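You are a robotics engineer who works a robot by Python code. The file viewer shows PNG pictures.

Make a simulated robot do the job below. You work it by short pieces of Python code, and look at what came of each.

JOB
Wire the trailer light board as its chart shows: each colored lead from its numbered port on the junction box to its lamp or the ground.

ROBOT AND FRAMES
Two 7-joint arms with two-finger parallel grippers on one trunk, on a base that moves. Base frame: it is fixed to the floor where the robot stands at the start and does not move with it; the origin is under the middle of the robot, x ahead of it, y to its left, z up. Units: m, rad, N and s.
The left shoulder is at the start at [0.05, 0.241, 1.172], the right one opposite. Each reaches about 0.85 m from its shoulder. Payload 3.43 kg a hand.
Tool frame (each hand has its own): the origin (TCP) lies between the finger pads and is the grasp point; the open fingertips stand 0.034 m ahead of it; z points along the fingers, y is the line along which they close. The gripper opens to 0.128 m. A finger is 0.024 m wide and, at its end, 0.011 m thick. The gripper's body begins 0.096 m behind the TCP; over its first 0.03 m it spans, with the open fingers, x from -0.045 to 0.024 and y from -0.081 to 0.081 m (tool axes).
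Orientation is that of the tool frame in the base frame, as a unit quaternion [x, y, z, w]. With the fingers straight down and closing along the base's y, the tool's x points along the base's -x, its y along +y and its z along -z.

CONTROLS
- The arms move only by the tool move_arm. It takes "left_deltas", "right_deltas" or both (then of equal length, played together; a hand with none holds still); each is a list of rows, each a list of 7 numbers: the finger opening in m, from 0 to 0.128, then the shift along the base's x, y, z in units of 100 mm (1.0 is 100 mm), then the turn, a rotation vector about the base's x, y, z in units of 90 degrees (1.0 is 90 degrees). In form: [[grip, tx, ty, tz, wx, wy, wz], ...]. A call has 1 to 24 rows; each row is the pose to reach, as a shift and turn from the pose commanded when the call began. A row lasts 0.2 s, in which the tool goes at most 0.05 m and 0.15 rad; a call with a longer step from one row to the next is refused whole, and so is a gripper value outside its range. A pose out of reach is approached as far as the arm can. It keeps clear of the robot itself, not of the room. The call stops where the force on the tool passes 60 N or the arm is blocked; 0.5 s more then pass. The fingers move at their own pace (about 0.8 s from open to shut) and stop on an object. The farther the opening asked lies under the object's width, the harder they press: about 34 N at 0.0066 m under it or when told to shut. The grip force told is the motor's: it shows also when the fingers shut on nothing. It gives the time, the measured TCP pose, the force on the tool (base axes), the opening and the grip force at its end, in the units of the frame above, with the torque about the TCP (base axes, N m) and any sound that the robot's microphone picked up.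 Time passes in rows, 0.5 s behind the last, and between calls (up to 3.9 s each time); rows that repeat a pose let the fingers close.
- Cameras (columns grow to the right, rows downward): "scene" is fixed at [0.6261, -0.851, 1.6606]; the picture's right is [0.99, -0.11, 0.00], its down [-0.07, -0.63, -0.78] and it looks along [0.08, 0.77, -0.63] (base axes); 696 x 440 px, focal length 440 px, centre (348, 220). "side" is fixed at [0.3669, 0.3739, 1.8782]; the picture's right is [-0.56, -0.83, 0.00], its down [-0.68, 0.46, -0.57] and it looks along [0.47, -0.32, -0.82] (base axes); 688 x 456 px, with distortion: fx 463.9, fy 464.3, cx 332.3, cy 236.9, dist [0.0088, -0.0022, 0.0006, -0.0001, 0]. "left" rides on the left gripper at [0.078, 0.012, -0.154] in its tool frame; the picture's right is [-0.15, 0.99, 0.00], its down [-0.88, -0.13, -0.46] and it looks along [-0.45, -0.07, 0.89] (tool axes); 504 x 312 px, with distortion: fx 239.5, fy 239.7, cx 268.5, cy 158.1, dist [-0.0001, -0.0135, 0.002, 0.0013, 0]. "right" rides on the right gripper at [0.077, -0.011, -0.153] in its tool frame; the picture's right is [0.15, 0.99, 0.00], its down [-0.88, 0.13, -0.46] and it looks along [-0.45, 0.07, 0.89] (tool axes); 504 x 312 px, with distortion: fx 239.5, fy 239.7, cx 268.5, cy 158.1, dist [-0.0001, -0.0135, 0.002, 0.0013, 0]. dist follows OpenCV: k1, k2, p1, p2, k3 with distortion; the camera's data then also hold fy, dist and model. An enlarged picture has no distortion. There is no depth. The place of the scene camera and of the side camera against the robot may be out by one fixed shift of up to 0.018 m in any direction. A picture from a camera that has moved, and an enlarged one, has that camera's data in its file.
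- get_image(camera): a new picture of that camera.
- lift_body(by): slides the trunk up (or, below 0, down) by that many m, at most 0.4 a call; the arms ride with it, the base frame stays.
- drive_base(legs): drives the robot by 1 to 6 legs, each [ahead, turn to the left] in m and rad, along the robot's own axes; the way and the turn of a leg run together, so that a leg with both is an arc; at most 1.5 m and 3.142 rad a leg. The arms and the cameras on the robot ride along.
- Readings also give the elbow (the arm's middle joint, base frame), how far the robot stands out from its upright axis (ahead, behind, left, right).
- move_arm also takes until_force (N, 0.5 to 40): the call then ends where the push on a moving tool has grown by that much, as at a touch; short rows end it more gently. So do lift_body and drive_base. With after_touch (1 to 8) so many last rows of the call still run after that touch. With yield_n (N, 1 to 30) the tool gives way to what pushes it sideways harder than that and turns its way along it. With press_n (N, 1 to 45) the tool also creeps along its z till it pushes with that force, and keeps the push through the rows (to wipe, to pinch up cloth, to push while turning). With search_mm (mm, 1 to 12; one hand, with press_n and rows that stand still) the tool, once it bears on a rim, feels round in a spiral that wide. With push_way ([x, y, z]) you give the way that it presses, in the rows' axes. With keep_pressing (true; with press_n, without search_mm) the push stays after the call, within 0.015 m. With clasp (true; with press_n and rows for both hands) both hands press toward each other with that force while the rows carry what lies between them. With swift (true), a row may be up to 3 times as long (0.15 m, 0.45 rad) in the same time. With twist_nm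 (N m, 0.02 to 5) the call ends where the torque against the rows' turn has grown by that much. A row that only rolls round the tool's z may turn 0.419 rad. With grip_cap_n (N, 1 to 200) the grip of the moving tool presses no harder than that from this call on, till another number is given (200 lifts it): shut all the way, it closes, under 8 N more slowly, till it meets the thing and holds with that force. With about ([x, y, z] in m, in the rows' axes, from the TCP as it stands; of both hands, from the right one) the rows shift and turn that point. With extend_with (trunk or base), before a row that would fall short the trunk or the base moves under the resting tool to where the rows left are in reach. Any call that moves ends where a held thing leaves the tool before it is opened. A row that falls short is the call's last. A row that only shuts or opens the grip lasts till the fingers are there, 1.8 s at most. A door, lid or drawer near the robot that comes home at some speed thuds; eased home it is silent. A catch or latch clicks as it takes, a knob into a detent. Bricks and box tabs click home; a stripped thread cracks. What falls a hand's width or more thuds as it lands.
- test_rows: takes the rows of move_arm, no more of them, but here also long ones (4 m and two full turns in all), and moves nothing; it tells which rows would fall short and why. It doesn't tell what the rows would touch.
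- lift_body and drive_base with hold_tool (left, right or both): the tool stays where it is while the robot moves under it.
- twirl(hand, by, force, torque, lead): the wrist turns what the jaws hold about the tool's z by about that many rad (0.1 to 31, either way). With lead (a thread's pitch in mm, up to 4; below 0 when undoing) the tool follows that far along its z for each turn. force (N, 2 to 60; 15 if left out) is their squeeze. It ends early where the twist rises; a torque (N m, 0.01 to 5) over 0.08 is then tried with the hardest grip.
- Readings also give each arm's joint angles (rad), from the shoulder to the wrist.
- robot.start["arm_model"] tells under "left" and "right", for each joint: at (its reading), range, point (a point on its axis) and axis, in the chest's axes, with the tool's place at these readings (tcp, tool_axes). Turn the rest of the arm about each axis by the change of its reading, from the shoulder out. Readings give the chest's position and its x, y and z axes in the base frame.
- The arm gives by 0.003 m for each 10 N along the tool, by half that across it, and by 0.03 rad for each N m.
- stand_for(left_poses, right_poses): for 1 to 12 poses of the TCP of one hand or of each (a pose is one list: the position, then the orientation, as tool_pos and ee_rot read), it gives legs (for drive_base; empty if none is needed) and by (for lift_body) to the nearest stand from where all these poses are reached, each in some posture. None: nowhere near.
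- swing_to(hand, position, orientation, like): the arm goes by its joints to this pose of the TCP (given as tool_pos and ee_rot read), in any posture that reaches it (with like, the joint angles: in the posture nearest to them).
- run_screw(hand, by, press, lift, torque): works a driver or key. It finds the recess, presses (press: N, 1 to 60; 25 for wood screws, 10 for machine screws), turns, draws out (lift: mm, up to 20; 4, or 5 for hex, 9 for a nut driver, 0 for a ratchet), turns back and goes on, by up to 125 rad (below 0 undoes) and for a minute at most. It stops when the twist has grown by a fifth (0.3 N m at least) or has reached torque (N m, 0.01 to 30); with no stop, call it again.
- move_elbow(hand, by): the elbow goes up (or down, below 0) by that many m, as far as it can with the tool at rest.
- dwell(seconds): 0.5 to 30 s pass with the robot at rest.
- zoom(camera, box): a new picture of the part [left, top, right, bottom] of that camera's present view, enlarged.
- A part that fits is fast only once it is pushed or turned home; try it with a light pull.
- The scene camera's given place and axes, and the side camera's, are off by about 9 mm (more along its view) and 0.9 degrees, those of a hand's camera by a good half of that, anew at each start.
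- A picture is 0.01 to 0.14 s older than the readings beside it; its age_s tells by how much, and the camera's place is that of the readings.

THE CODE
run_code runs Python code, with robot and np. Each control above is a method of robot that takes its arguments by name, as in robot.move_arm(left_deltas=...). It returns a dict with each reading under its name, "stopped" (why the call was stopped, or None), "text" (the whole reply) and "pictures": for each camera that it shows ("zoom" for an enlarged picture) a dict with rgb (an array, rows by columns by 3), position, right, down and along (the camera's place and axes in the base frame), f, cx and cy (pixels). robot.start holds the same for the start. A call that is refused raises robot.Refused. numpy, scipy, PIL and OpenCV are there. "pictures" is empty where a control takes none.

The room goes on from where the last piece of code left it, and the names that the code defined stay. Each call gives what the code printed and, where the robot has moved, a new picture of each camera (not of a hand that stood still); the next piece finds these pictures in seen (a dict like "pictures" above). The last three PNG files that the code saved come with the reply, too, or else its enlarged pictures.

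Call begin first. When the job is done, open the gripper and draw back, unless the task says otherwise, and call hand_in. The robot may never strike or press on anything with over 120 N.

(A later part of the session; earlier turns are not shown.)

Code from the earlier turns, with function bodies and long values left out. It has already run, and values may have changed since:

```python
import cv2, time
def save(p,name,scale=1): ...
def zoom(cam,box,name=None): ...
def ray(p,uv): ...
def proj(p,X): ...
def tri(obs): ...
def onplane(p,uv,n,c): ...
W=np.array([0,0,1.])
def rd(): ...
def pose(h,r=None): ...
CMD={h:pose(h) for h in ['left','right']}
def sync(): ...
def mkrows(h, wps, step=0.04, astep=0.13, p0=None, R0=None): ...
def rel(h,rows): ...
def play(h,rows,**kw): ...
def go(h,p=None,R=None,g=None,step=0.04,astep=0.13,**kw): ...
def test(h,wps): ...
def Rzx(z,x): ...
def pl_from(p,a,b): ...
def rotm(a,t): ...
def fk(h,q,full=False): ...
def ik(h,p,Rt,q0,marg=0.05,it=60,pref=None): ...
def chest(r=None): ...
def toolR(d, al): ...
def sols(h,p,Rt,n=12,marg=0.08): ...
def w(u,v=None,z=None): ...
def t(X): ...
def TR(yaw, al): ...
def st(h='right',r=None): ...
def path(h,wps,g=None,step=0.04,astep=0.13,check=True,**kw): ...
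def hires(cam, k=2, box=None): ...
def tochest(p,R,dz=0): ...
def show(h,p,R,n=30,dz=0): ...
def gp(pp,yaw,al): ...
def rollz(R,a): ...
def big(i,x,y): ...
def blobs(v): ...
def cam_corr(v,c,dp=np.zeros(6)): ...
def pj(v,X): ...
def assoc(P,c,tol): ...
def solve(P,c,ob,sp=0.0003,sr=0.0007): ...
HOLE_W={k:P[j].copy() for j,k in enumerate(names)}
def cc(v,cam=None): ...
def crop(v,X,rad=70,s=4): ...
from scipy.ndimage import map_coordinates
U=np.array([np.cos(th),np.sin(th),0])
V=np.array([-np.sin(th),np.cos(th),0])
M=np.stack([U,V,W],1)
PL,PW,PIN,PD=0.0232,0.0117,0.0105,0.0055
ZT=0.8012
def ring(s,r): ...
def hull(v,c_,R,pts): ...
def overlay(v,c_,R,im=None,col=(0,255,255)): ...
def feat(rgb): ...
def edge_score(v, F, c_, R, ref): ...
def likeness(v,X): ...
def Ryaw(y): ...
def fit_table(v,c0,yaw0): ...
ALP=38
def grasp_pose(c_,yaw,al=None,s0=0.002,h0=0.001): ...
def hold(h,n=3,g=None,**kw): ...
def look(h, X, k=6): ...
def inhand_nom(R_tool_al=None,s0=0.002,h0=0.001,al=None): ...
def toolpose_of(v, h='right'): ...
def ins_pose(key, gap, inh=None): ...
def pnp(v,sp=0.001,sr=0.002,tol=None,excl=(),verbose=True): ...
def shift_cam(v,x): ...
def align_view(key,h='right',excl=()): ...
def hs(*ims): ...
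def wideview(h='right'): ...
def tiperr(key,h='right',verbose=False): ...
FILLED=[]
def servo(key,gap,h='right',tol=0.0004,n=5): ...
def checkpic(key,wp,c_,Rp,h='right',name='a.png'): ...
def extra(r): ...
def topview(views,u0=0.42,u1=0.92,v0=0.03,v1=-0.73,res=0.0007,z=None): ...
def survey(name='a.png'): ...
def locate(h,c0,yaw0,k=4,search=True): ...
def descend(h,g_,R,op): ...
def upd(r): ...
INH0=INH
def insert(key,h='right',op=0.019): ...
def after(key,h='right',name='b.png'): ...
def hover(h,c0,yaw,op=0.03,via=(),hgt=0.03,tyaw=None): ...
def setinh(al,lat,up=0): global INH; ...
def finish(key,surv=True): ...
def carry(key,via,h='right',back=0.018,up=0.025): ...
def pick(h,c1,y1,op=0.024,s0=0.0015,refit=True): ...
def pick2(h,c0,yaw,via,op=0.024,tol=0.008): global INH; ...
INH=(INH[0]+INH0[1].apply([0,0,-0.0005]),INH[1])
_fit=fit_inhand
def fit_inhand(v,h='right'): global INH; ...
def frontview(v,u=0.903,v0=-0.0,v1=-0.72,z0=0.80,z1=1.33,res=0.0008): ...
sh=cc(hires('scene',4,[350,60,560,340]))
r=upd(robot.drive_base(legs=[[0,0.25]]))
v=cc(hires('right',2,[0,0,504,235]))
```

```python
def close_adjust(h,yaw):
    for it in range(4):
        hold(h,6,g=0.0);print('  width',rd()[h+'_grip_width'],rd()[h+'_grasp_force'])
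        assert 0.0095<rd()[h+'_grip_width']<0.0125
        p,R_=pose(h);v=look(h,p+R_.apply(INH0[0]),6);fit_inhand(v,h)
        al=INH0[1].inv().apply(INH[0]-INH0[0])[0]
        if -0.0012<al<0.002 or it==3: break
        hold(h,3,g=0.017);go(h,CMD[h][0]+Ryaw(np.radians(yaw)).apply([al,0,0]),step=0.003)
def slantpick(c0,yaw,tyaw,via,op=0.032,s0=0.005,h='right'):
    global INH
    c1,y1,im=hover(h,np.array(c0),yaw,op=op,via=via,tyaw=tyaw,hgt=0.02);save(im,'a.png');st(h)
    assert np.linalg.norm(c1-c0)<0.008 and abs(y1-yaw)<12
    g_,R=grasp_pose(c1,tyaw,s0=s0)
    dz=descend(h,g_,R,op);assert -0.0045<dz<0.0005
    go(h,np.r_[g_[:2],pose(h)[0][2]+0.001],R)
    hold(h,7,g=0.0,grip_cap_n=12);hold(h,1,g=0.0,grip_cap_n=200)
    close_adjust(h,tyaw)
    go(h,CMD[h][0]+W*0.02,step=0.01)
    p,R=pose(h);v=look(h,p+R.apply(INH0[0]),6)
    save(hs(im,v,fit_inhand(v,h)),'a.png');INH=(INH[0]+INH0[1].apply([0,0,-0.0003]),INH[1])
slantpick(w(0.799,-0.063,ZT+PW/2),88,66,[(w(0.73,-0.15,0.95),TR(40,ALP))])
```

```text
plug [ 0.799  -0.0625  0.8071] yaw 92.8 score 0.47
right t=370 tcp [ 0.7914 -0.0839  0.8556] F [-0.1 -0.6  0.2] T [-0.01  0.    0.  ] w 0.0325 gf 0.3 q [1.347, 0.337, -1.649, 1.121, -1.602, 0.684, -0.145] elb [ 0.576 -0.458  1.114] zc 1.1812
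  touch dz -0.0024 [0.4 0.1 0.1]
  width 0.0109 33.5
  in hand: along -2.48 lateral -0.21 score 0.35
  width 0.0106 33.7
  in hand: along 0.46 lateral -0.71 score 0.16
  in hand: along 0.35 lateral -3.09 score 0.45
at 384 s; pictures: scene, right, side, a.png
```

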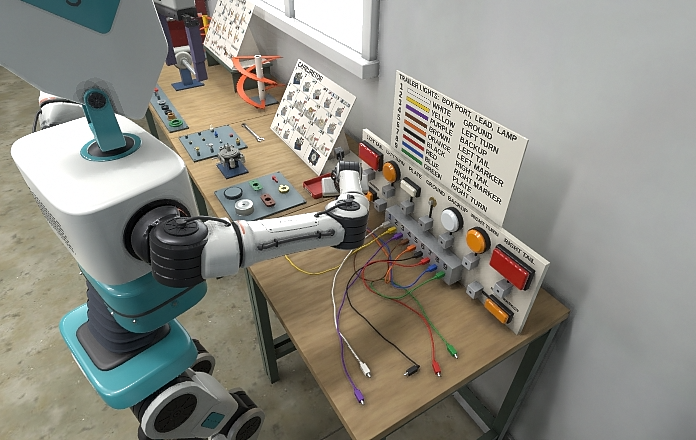

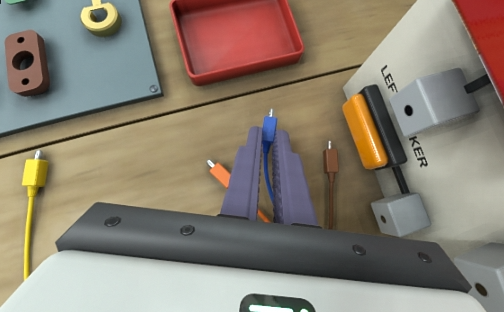

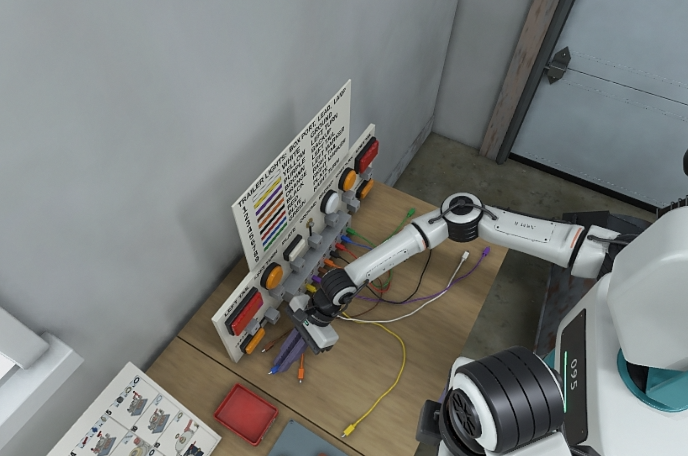

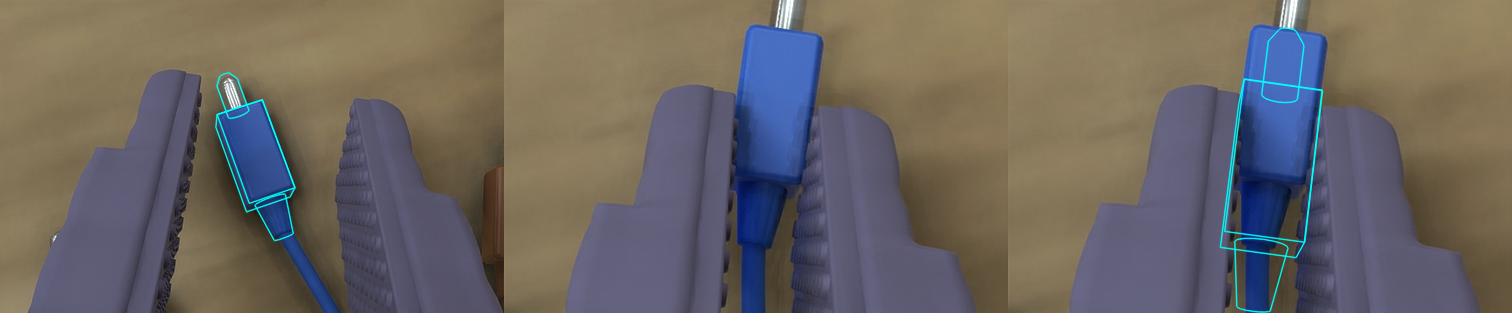

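```python
p,R=CMD['right']
c_est=p+R.apply(INH0[0])+Ryaw(np.radians(66)).apply([0.008,0,0])-U*0.012
go('right',p-U*0.012);go('right',p-U*0.012-W*0.02,step=0.005,until_force=3)
hold('right',3,g=0.032);go('right',CMD['right'][0]+W*0.025,step=0.01)
c1,y1,im=locate('right',c_est,70);save(im,'a.png')
```

```text
plug [ 0.7924 -0.0445  0.8071] yaw 95.5 score 0.46
at 388 s; pictures: scene, right, side, a.png
```

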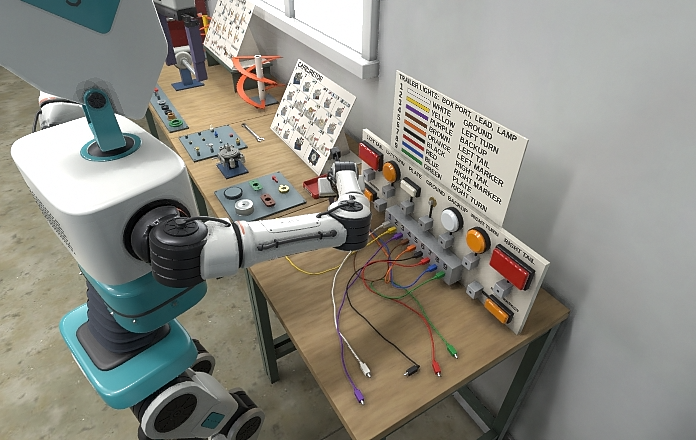

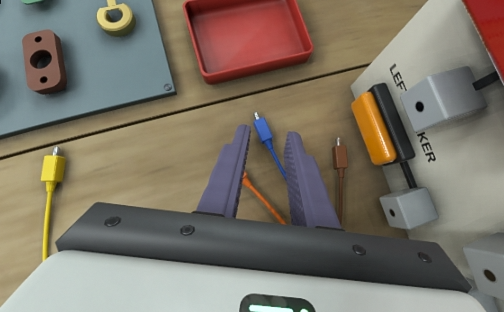

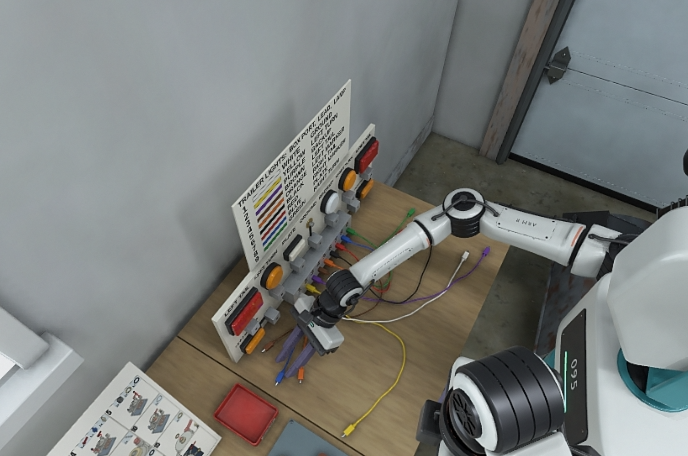

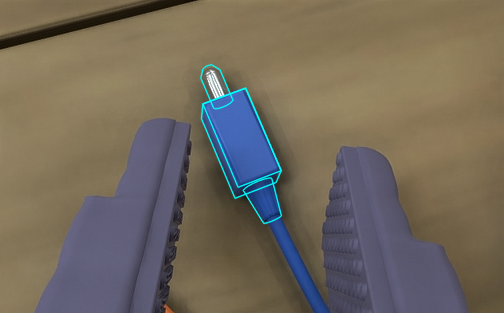

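```python
def slantpick(c0,yaw,tyaw,via,op=0.03,s0=0.002,h='right',lift=0.02):
    global INH
    c1,y1,im=hover(h,np.array(c0),yaw,op=op,via=via,tyaw=tyaw,hgt=0.02);save(im,'a.png');st(h)
    assert np.linalg.norm(c1-c0)<0.008 and abs(y1-yaw)<12
    g_,R=grasp_pose(c1,tyaw,s0=s0)
    dz=descend(h,g_,R,op);assert -0.0045<dz<0.0005
    go(h,np.r_[g_[:2],pose(h)[0][2]+0.001],R)
    hold(h,7,g=0.0,grip_cap_n=12);hold(h,3,g=0.0,grip_cap_n=200);print('  width',rd()[h+'_grip_width'],rd()[h+'_grasp_force'])
    go(h,CMD[h][0]+W*lift,step=0.01)
    p,R=pose(h);v=look(h,p+R.apply(INH0[0]+INH0[1].apply([0.004,0,0])),6)
    save(hs(im,v,fit_inhand(v,h)),'a.png');INH=(INH[0]+INH0[1].apply([0,0,-0.0003]),INH[1])
slantpick(c1,y1,76,[])
```

```text
plug [ 0.7919 -0.0465  0.8071] yaw 95.9 score 0.47
right t=390 tcp [ 0.7872 -0.0666  0.8587] F [-0.7 -0.  -0.2] T [ 0.02  0.01 -0.01] w 0.0299 gf 0.1 q [1.307, 0.262, -1.546, 0.965, -1.445, 0.787, -0.513] elb [ 0.569 -0.439  1.101] zc 1.1812
  touch dz -0.0022 [-0.6 -0.1  0.5]
  width 0.0112 33.4
  in hand: along 0.31 lateral 0.68 score 0.42
at 398 s; pictures: scene, right, side, a.png
```

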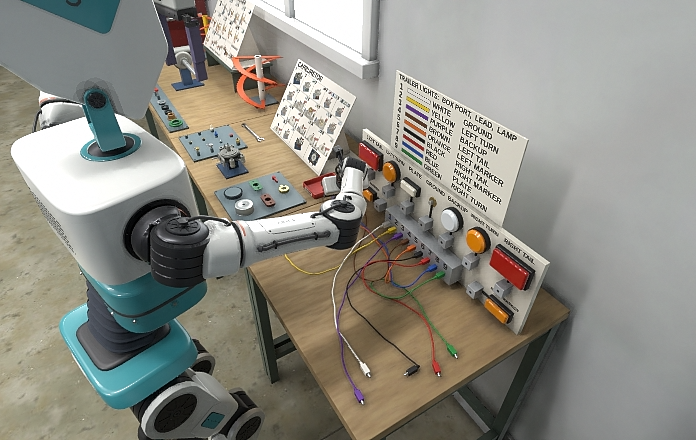

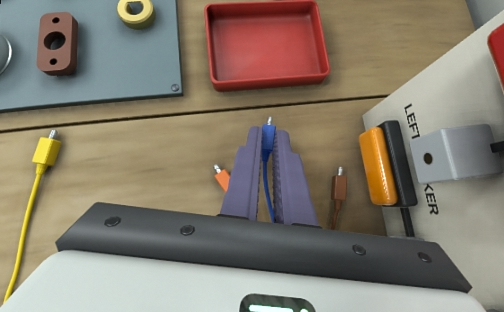

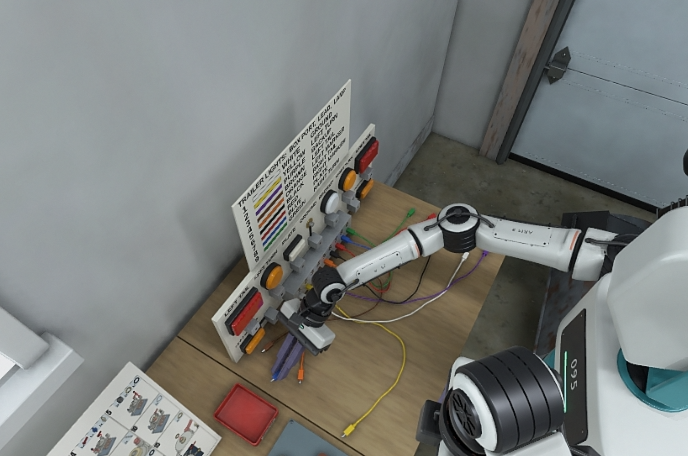

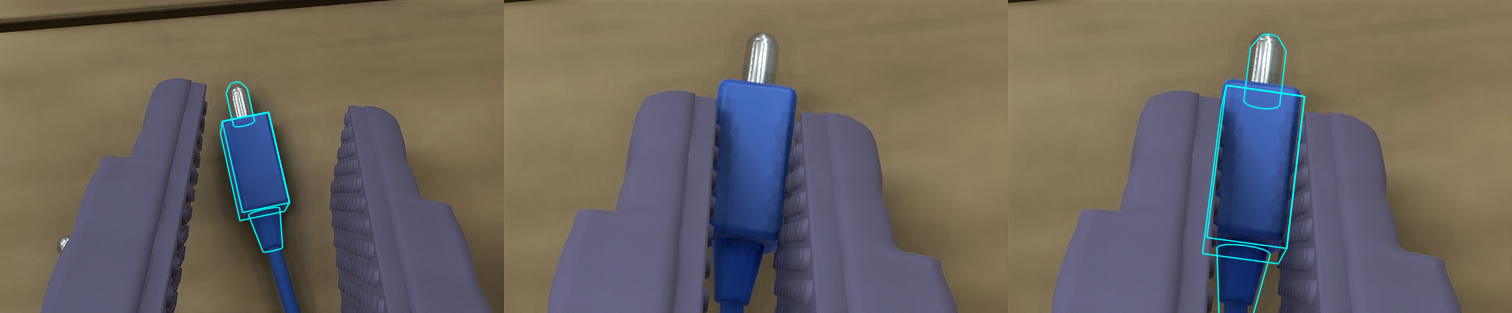

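```python
setinh(0.3,0.55,-0.3)
def tiperr(key,h='right',verbose=False,use=True):
    v=cc(hires(h,2,[0,0,504,175]))
    wp=pnp(v,excl=FILLED+([] if use else [key]),verbose=verbose,sp=0.0007,sr=0.001);p,R=toolpose_of(wp,h)
    c_=p+R.apply(INH[0]);Rp=R*INH[1]
    return t(c_+Rp.apply([PL/2+PIN,0,0])-HOLE_W[key]),wp,c_,Rp
def carry(key,via,h='right',back=0.025,up=0.012,uf=3):
    g1,R1=ins_pose(key,0.010,INH)
    wps=via+[(g1-U*back+W*up,R1),(g1,R1)]
    s=test(h,wps)
    if 'every row' not in s: raise RuntimeError(s)
    for wp_ in wps:
        r=path(h,[wp_],step=0.02,astep=0.1,until_force=uf,check=False)
        if r['stopped']: print('pull/touch on the way',t(pose(h)[0]),t(r[h+'_contact_force']));return
    print('  F',t(r[h+'_contact_force']).round(1))
    e,wp,c_,Rp=servo(key,0.004,h,n=5,tol=0.0006);st(h);tiperr(key,verbose=True)
    checkpic(key,wp,c_,Rp,h,'b.png');return e
carry('Plate',[(w(0.76,-0.09,0.90),TR(65,ALP)),(w(0.73,-0.16,0.94),TR(40,ALP)),(w(0.75,-0.24,0.955),TR(12,ALP))])
```

```text
F [-0.6  0.2  0.2]
  tip [-8.14 -0.31 -1.57] ang [ 0.1 -0.1 -0.2] read-cmd [ 1.7  1.7 -1.2] dp [-0.7  0.5 -0.5]
  tip [-4.73  0.03  0.53] ang [ 0.  -0.1 -0.2] read-cmd [1.3 0.6 0.1] dp [-0.9 -0.2 -0.6]
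right t=413 tcp [ 0.8244 -0.278   0.9415] F [-0.2 -0.1  0.3] T [ 0.01  0.03 -0.01] w 0.0112 gf 34.2 q [1.499, 0.642, -1.649, 1.625, -2.292, 1.278, 1.384] elb [ 0.567 -0.554  1.162] zc 1.183
pnp ['LTurn', 'Plate', 'Gnd'] rms 0.16 dp [-0.9 -0.2 -0.5] [0.1 0.4 0. ]
at 413 s; pictures: scene, right, side, b.png
```

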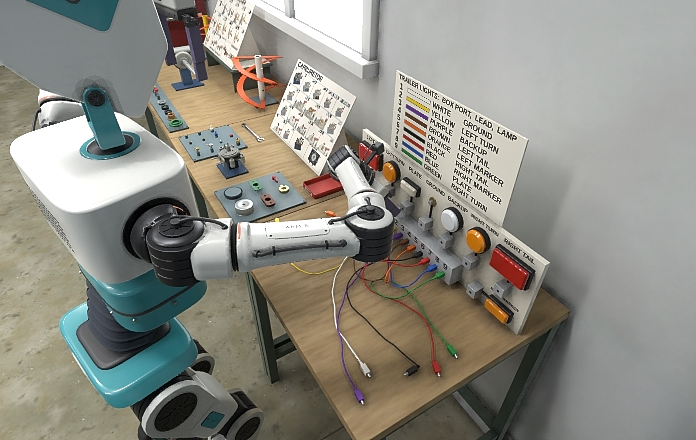

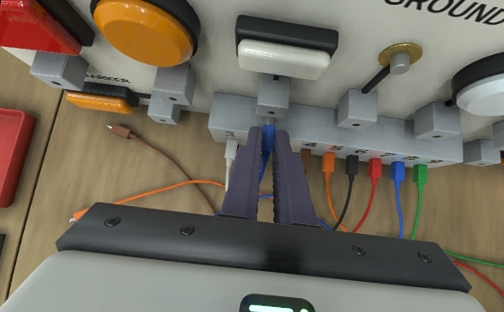

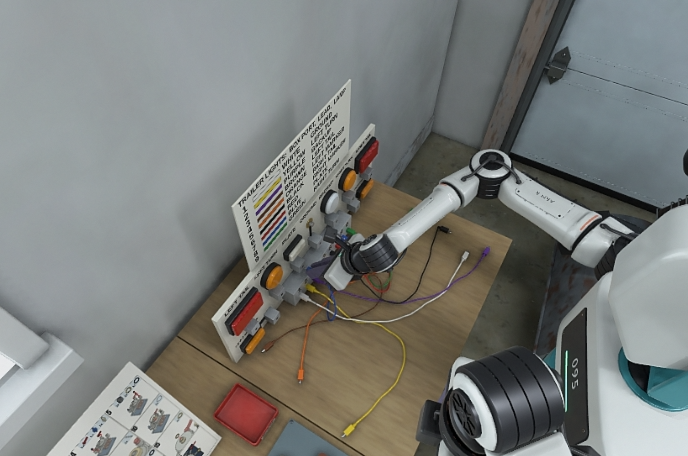

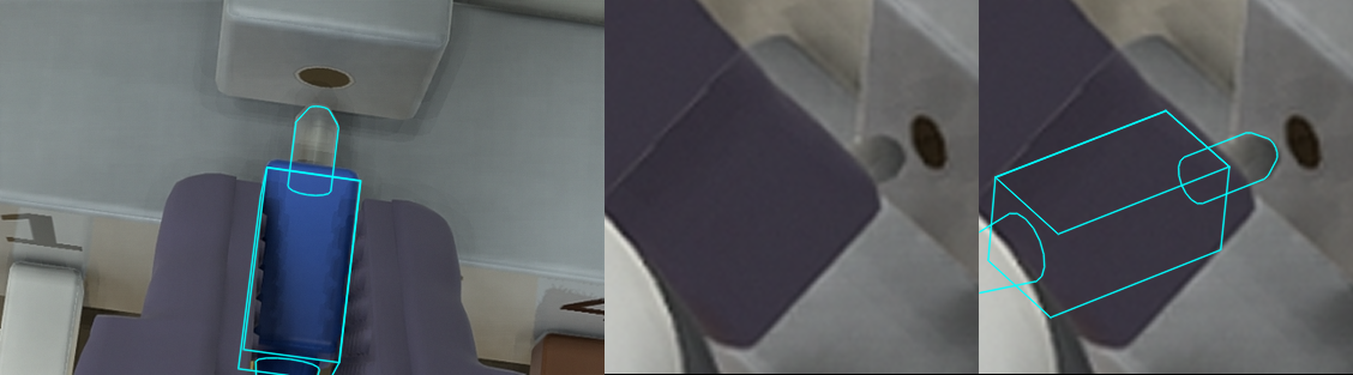

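```python
def insert(key,h='right',op=0.022):
    e0=tiperr(key,h)[0];p0=CMD[h][0]-U*e0[0]
    snap=False
    def step(dd,n=0):
        r=go(h,p0+U*dd,step=0.0012)
        s_='heard' in r['text']
        if n: r=hold(h,n)
        e=tiperr(key,h,use=False)[0];F=t(r[h+'_contact_force']);print('  cmd %.1f'%(dd*1e3),'depth',(e*1000).round(1),'F',F.round(1));return e,F,s_
    e,F,s_=step(0.0065);snap|=s_
    if e[0]<0.0014 and F[0]<-8:
        go(h,p0-U*0.004,step=0.002);print('NOT ENTERED');return False
    for dd in [0.011,0.0148,0.0165,0.018]:
        e,F,s_=step(dd);snap|=s_
        if (snap and F[0]<-13) or F[0]<-20: break
    d1=e[0]
    if not snap or d1<0.0072:
        go(h,CMD[h][0]-U*0.005,step=0.002);print('NO SNAP / SHALLOW');return False
    dz=dd+F[0]*0.00042
    e,F,s_=step(dz-0.0018,2)
    if e[0]<d1-0.0022 or s_: print('CAME OUT?');return False
    go(h,p0+U*dz,step=0.002)
    hold(h,3,g=op);print('  released F',t(rd()[h+'_contact_force']).round(1))
    go(h,CMD[h][0]-CMD[h][1].as_matrix()[:,2]*0.03,step=0.008)
    FILLED.append(key);return True
def finish(key,sv_v=-0.25,u_=0.66):
    if insert(key):
        v=after(key)
        path('right',[(w(u_,sv_v,1.09),TR(0,30))],g=0.128);sv=cc(hires('right',2,[0,0,504,235]))
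        save(hs(topview(sv,u0=0.46,v0=0.05,res=0.0009),v),'a.png');return True
finish('Plate')
```

```text
cmd 6.5 depth [ 3.4 -0.3 -0.1] F [-5.4 -3.1  0.6]
pnp: no holes
  cmd 11.0 depth [7.2 0.2 0.3] F [-7.1 -3.3  1. ]
   ['heard: snap']
pnp: no holes
  cmd 14.8 depth [ 9.3 -0.8  0.6] F [-14.   -3.5   3.7]
pnp: no holes
  cmd 7.1 depth [ 8.9 -0.3  0.2] F [ 2.6 -0.8 -0.2]
  released F [-0.2  0.8 -0.4]
at 425 s; pictures: scene, right, side, a.png
```

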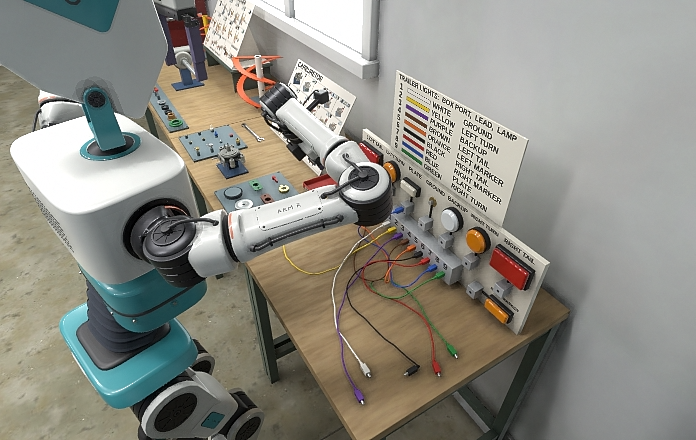

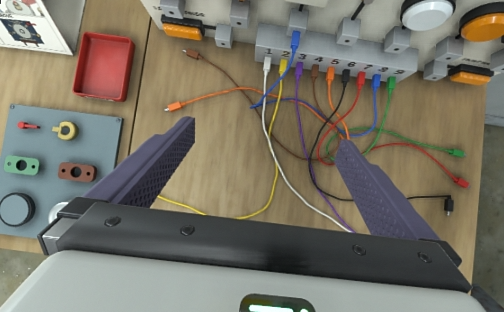

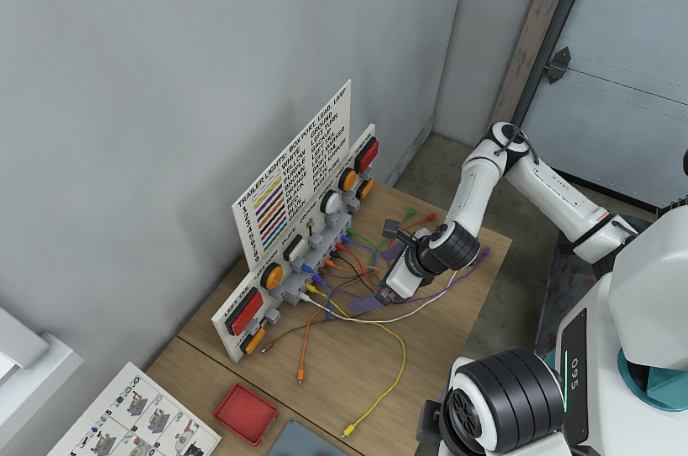

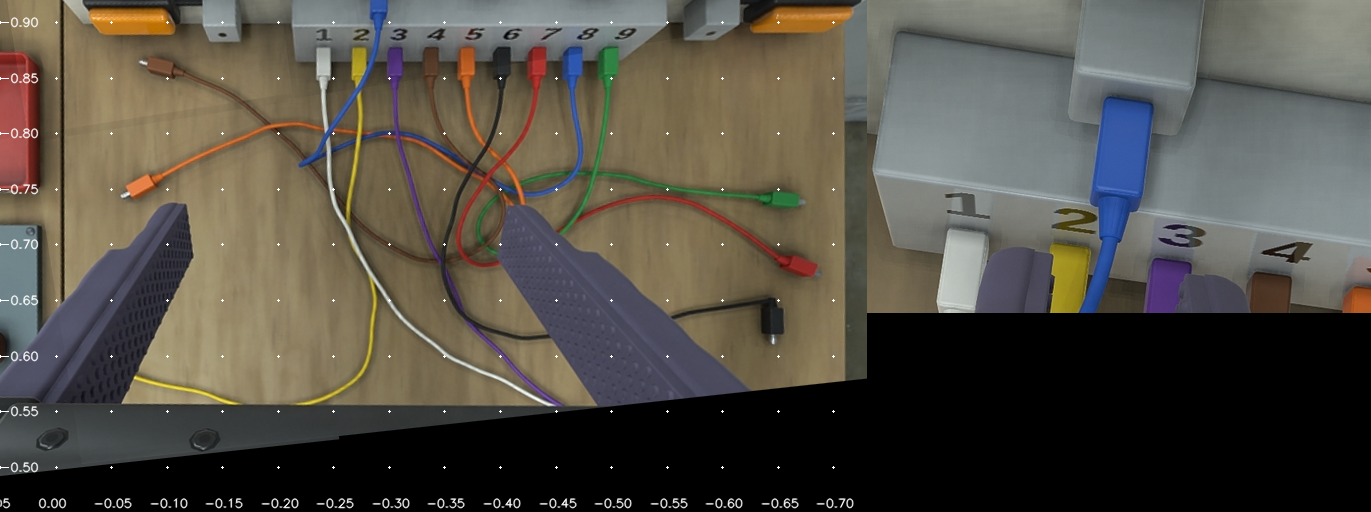

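```python
slantpick(w(0.752,-0.076,ZT+PW/2),116,95,[(w(0.70,-0.17,0.97),TR(50,ALP))])
```

```text
plug [ 0.7524 -0.0766  0.8071] yaw 117.8 score 0.55
right t=429 tcp [ 0.7531 -0.0957  0.856 ] F [ 0.1  0.4 -0.3] T [-0.   -0.03  0.02] w 0.0295 gf 0.1 q [1.26, 0.339, -1.443, 0.997, -1.299, 0.976, -0.946] elb [ 0.565 -0.466  1.088] zc 1.1782
  touch dz -0.0021 [0.4 0.  1. ]
  width 0.0107 34.3
  in hand: along -2.37 lateral -1.76 score 0.10
at 437 s; pictures: scene, right, side, a.png
```

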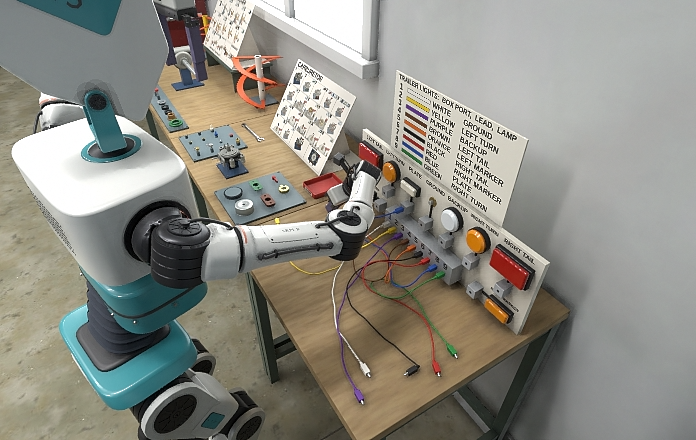

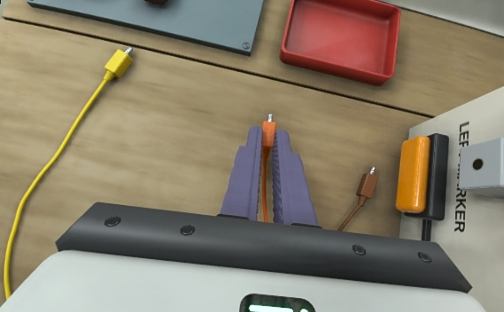

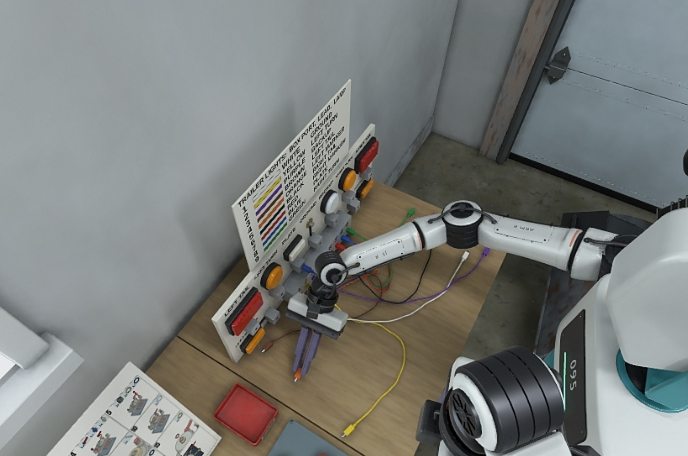

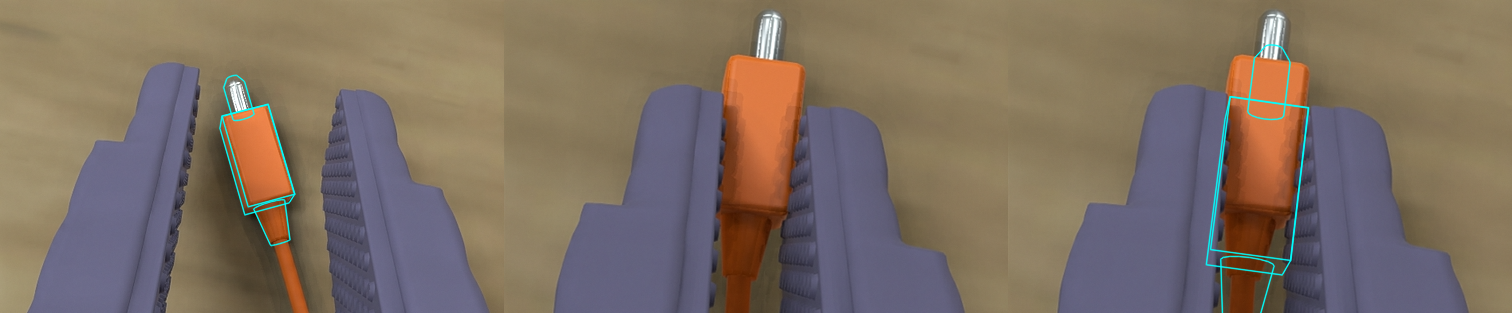

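```python
def fit_inhand(v,h='right',lat=0.35):
    # front edge of the top face: strongest end of the body colour along the axis, two strips beside the pin
    p,R=toolpose_of(v,h);Rp=R*INH0[1];c0=p+R.apply(INH0[0])
    Ff=feat(v['rgb']);ss=np.arange(0.002,0.024,0.0001)
    def samp(y):
        uv=pj(v,c0+Rp.apply(np.stack([ss,np.full_like(ss,y+lat*1e-3),np.full_like(ss,PW/2)],1)))
        return np.stack([map_coordinates(Ff[...,k],uv[:,::-1].T,order=1,mode='nearest') for k in range(3)],1)
    prof=np.mean([samp(y) for y in (-0.0042,-0.0036,0.0036,0.0042)],0)
    g=np.linalg.norm(prof[8:]-prof[:-8],axis=1);s=ss[4:-4][g.argmax()]
    al=(s-PL/2)*1e3-0.7;print('  in hand along %.2f (contrast %.2f)'%(al,g.max()))
    setinh(al,lat,0)
    return overlay(v,p+R.apply(INH[0]),R*INH[1])
p,R=pose('right');v=look('right',p+R.apply(INH0[0]+INH0[1].apply([0.004,0,0])),6)
save(fit_inhand(v),'a.png');INH=(INH[0]+INH0[1].apply([0,0,-0.0003]),INH[1])
carry('LM',[(w(0.72,-0.10,0.875),TR(80,ALP)),(w(0.71,-0.125,0.89),TR(45,ALP)),(w(0.74,-0.145,0.89),TR(10,ALP))])
```

```text
in hand along 3.60 (contrast 0.96)
  F [-0.   0.4 -0.2]
  tip [-8.89 -0.5  -0.86] ang [0.2 0.1 0.2] read-cmd [-0.4  0.5  0. ] dp [ 0.7 -0.5 -0.1]
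  tip [-4.24  0.69  0.26] ang [0.2 0.1 0.2] read-cmd [ 2.2  0.2 -0.4] dp [ 0.4  0.2 -0.4]
  tip [-4.19 -0.67  0.31] ang [0.2 0.1 0.2] read-cmd [ 0.8 -0.2 -1.3] dp [-0.9  0.5  0.8]
  tip [-4.15 -0.64  0.28] ang [0.2 0.1 0.2] read-cmd [ 0.6 -0.8 -1. ] dp [-0.8  0.5  0.6]
  tip [-3.57  0.27 -0.62] ang [0.2 0.1 0.2] read-cmd [ 1.1 -0.6 -0.1] dp [ 0.1 -0.9  0.1]
right t=449 tcp [ 0.8217 -0.1555  0.8681] F [-0.   0.9  0.1] T [-0.02  0.02 -0.04] w 0.0107 gf 33.9 q [1.293, 0.244, -1.545, 1.246, -2.468, 1.281, 1.401] elb [ 0.569 -0.433  1.096] zc 1.1788
pnp ['LM', 'LTurn', 'LTail'] rms 0.22 dp [ 0.1 -0.9  0.1] [-1.2  0.3  0.3]
at 449 s; pictures: scene, right, side, a.png, b.png
```

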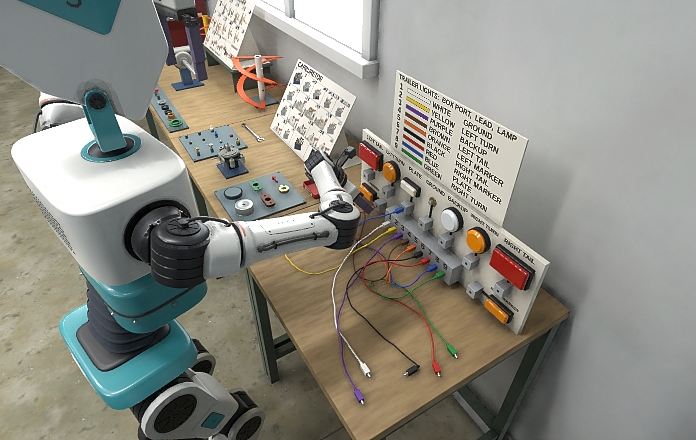

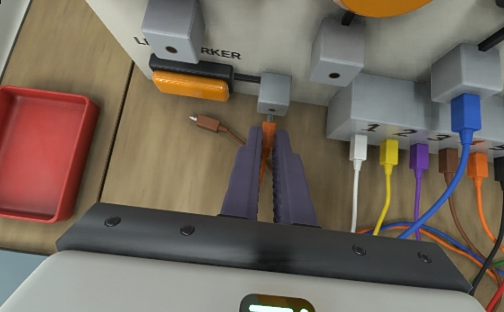

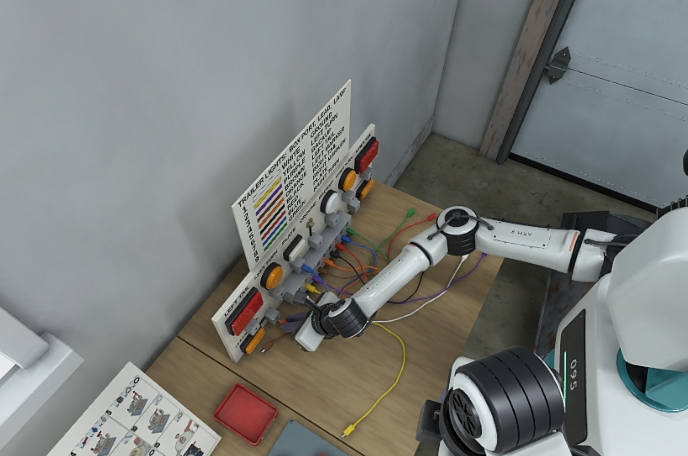

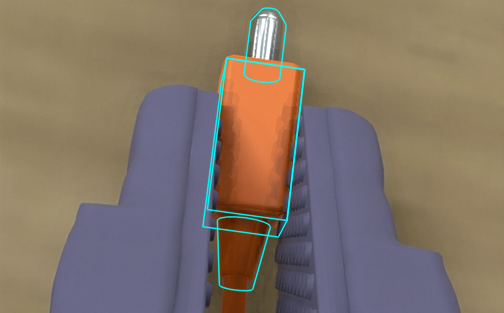

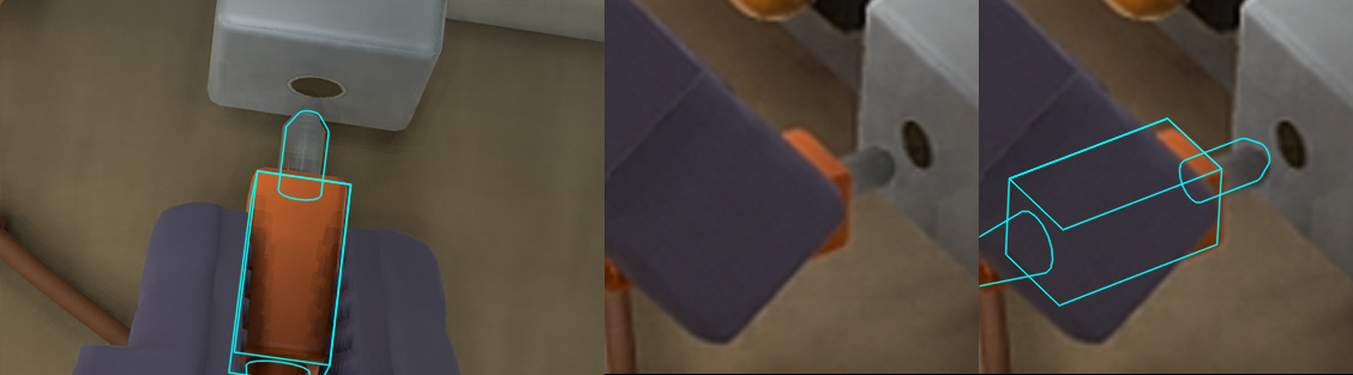

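```python
def retip(key,o_hand,o_scene,h='right'):
    global INH
    e,wp,c_,Rp=tiperr(key,h);vz,Cs=checkpic(key,wp,c_,Rp,h,'b.png')
    tip0=c_+Rp.apply([PL/2+PIN,0,0])
    tip,er=tri([(vz,pj(vz,tip0)[0]+np.array(o_hand)/1.2),(Cs,pj(Cs,tip0)[0]+np.array(o_scene)/1.2)])
    print('tip shift',t(tip-tip0)*1000,er);INH=(INH[0]+toolpose_of(wp,h)[1].inv().apply(tip-tip0),INH[1])
retip('LM',(-2,3),(-1,9))
e,wp,c_,Rp=servo('LM',0.0035,n=6,tol=0.0005);checkpic('LM',wp,c_,Rp,name='b.png');
```

```text
tip shift [ 0.0905  0.1468 -1.5008] [0.0, 0.0]
  tip [-3.48  0.41 -2.13] ang [0.2 0.1 0.2] read-cmd [ 1.1 -0.6 -0.1] dp [ 0.1 -0.9  0.1]
  tip [-4.1  -0.55 -0.11] ang [0.2 0.  0.2] read-cmd [ 0.2 -0.8 -1.1] dp [-0.4 -0.8  0.2]
  tip [-3.12  1.63 -0.32] ang [0.3 0.1 0.2] read-cmd [0.  1.  0.2] dp [ 0.8 -1.8  0.9]
  tip [-3.14 -0.86 -0.26] ang [0.3 0.2 0.1] read-cmd [ 1.3 -0.6 -0.8] dp [ 0.5 -0.5  0.5]
  tip [-3.26  0.32  0.99] ang [0.2 0.1 0.2] read-cmd [2.3 0.7 0.3] dp [-0.9 -0.6 -0.2]
  tip [-3.54 -0.43  0.19] ang [ 0.2 -0.   0.2] read-cmd [ 1.9 -0.2  0.6] dp [ 0.4 -0.6  0.4]
at 452 s; pictures: scene, side, b.png
```

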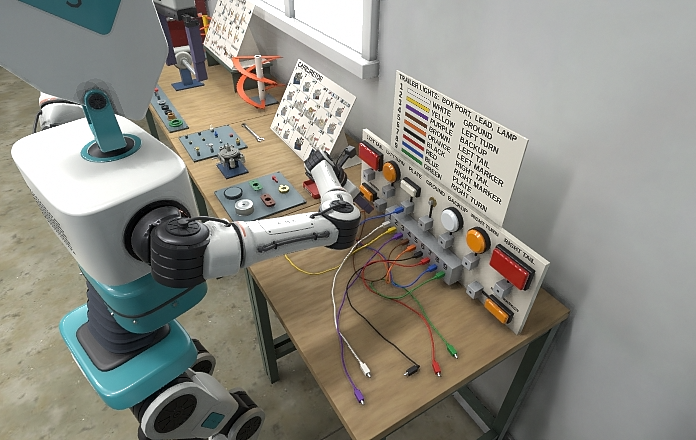

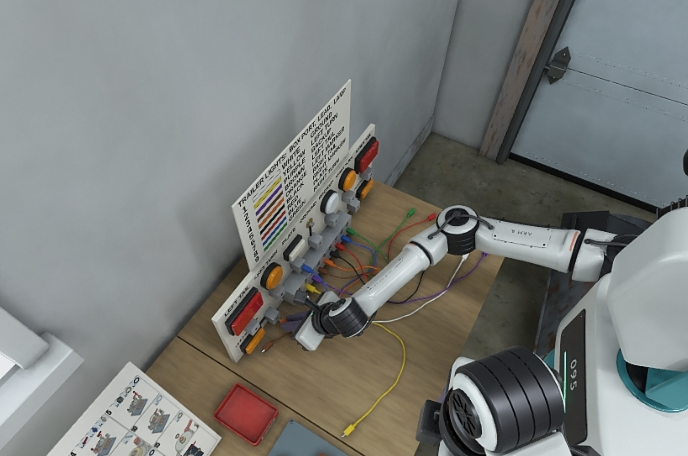

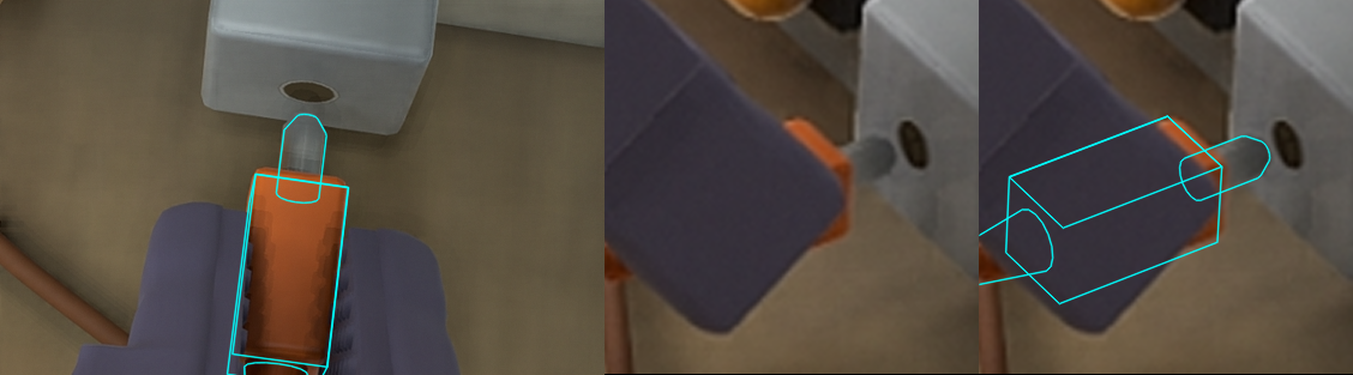

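```python
finish('LM',sv_v=-0.2)
```

```text
cmd 6.5 depth [ 3.6 -0.4 -0.2] F [-3.6 -0.9 -0.7]
  cmd 11.0 depth [ 5.3 -0.2 -0.3] F [-9.7 -2.   3.1]
   ['heard: snap']
  cmd 14.8 depth [ 9.5 -0.2 -0.4] F [-11.4  -2.2   2.9]
  cmd 16.5 depth [ 9.5 -0.1 -0.5] F [-14.5  -2.7   1.3]
  cmd 8.6 depth [ 9.4 -0.2 -0.2] F [ 2.3  0.8 -0.3]
  released F [-0.2 -0.1  0. ]
at 464 s; pictures: scene, right, side, a.png
```

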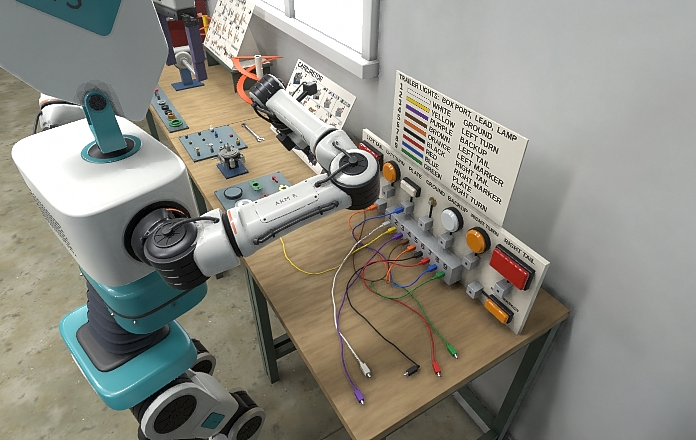

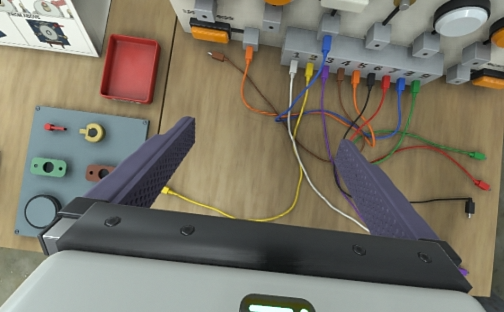

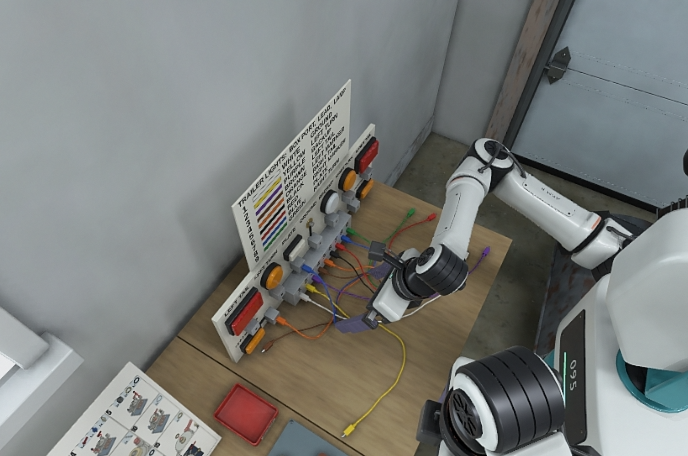

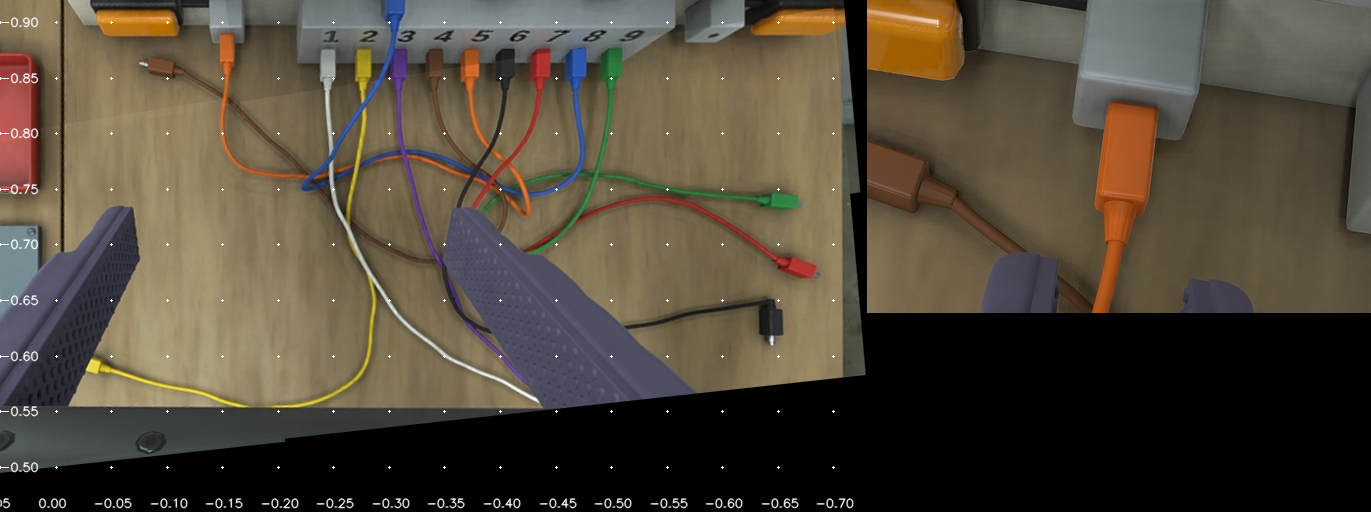

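```python
def apex_pose(apex,yaw,lat=0,al=ALP):
    # lat: the finger's offset to the left of the tool's middle
    R=TR(yaw,al);m=R.as_matrix();left=Ryaw(np.radians(yaw)).apply([0,1,0])
    return apex-left*lat-0.034*m[:,2]+0.012*m[:,0],R
OP=0.08
gh,Rh=apex_pose(w(0.825,-0.127,ZT+0.04),10,-(OP/2+0.0055))
path('right',[(gh+W*0.06-U*0.04,Rh),(gh,Rh)],g=OP);st()
v=cc(hires('right',3,[200,30,460,190]));v=pnp(v,excl=FILLED)
save(hs(v,topview(v,u0=0.78,u1=0.91,v0=-0.03,v1=-0.2,res=0.0003,z=ZT+0.003)),'a.png')
```

```text
right t=466 tcp [ 0.8086 -0.0836  0.874 ] F [-0.4 -0.1  0.5] T [-0.01 -0.02  0.03] w 0.0797 gf 0.0 q [1.412, 0.091, -1.716, 1.124, -2.304, 1.141, 1.342] elb [ 0.569 -0.384  1.126] zc 1.1766
pnp ['LTurn', 'LTail'] rms 0.03 dp [-0.1  0.3  0.5] [ 0.5 -0.1 -0.7]
at 466 s; pictures: scene, right, side, a.png
```

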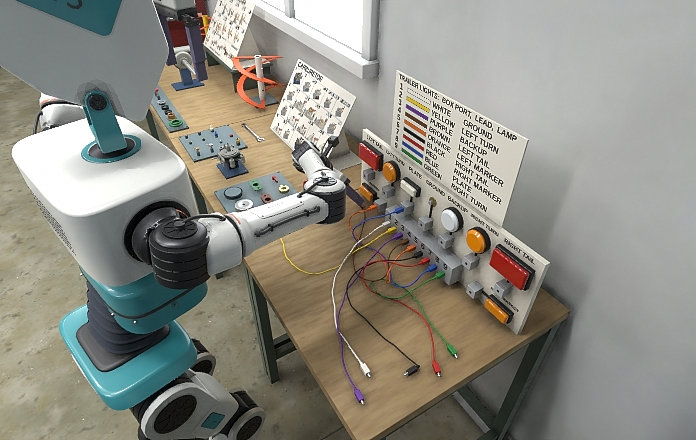

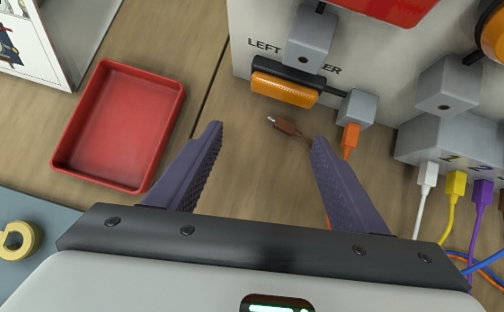

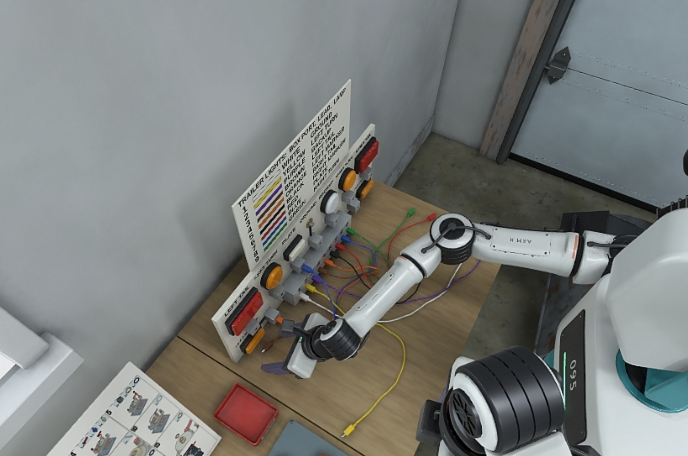

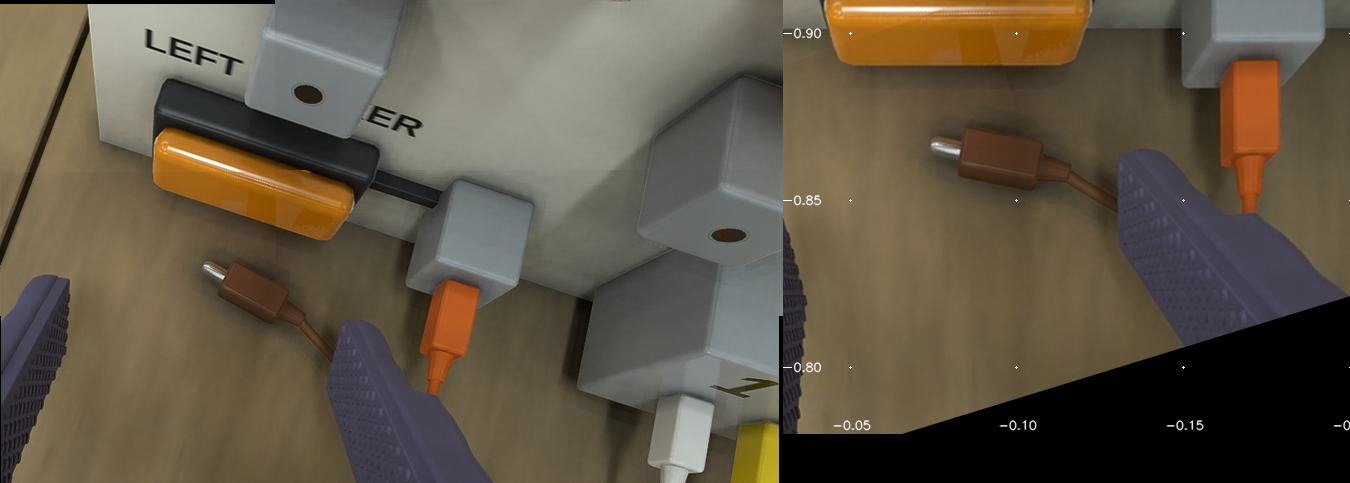

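```python
lat=-(OP/2+0.0055)
a1_,_=apex_pose(w(0.848,-0.128,ZT+0.018),10,lat);a2_,_=apex_pose(w(0.860,-0.128,ZT+0.009),10,lat);a3_,_=apex_pose(w(0.860,-0.128,ZT-0.004),10,lat)
r=path('right',[(a1_,Rh),(a2_,Rh)],step=0.005,until_force=3);print(r['stopped'])
if not r['stopped']:
    r=go('right',a3_,step=0.0015,until_force=2.5);dz=pose('right')[0][2]-a3_[2]-0.004;print('dz',dz,t(r['right_contact_force']))
    v1=look('right',w(0.86,-0.115,0.805),3.5)
    if dz<0.001:
        p=np.r_[a3_[:2],pose('right')[0][2]+0.0007];go('right',p)
        r=go('right',p-U*0.065+V*0.02,step=0.005,until_force=4);print(r['stopped'])
    v=cc(hires('right',3,[170,40,430,200]));save(hs(v1,v),'a.png')
```

```text
None
dz -0.0005803033265364653 [ 0.19   -0.3065  1.    ]
None
at 474 s; pictures: scene, right, side, a.png
```

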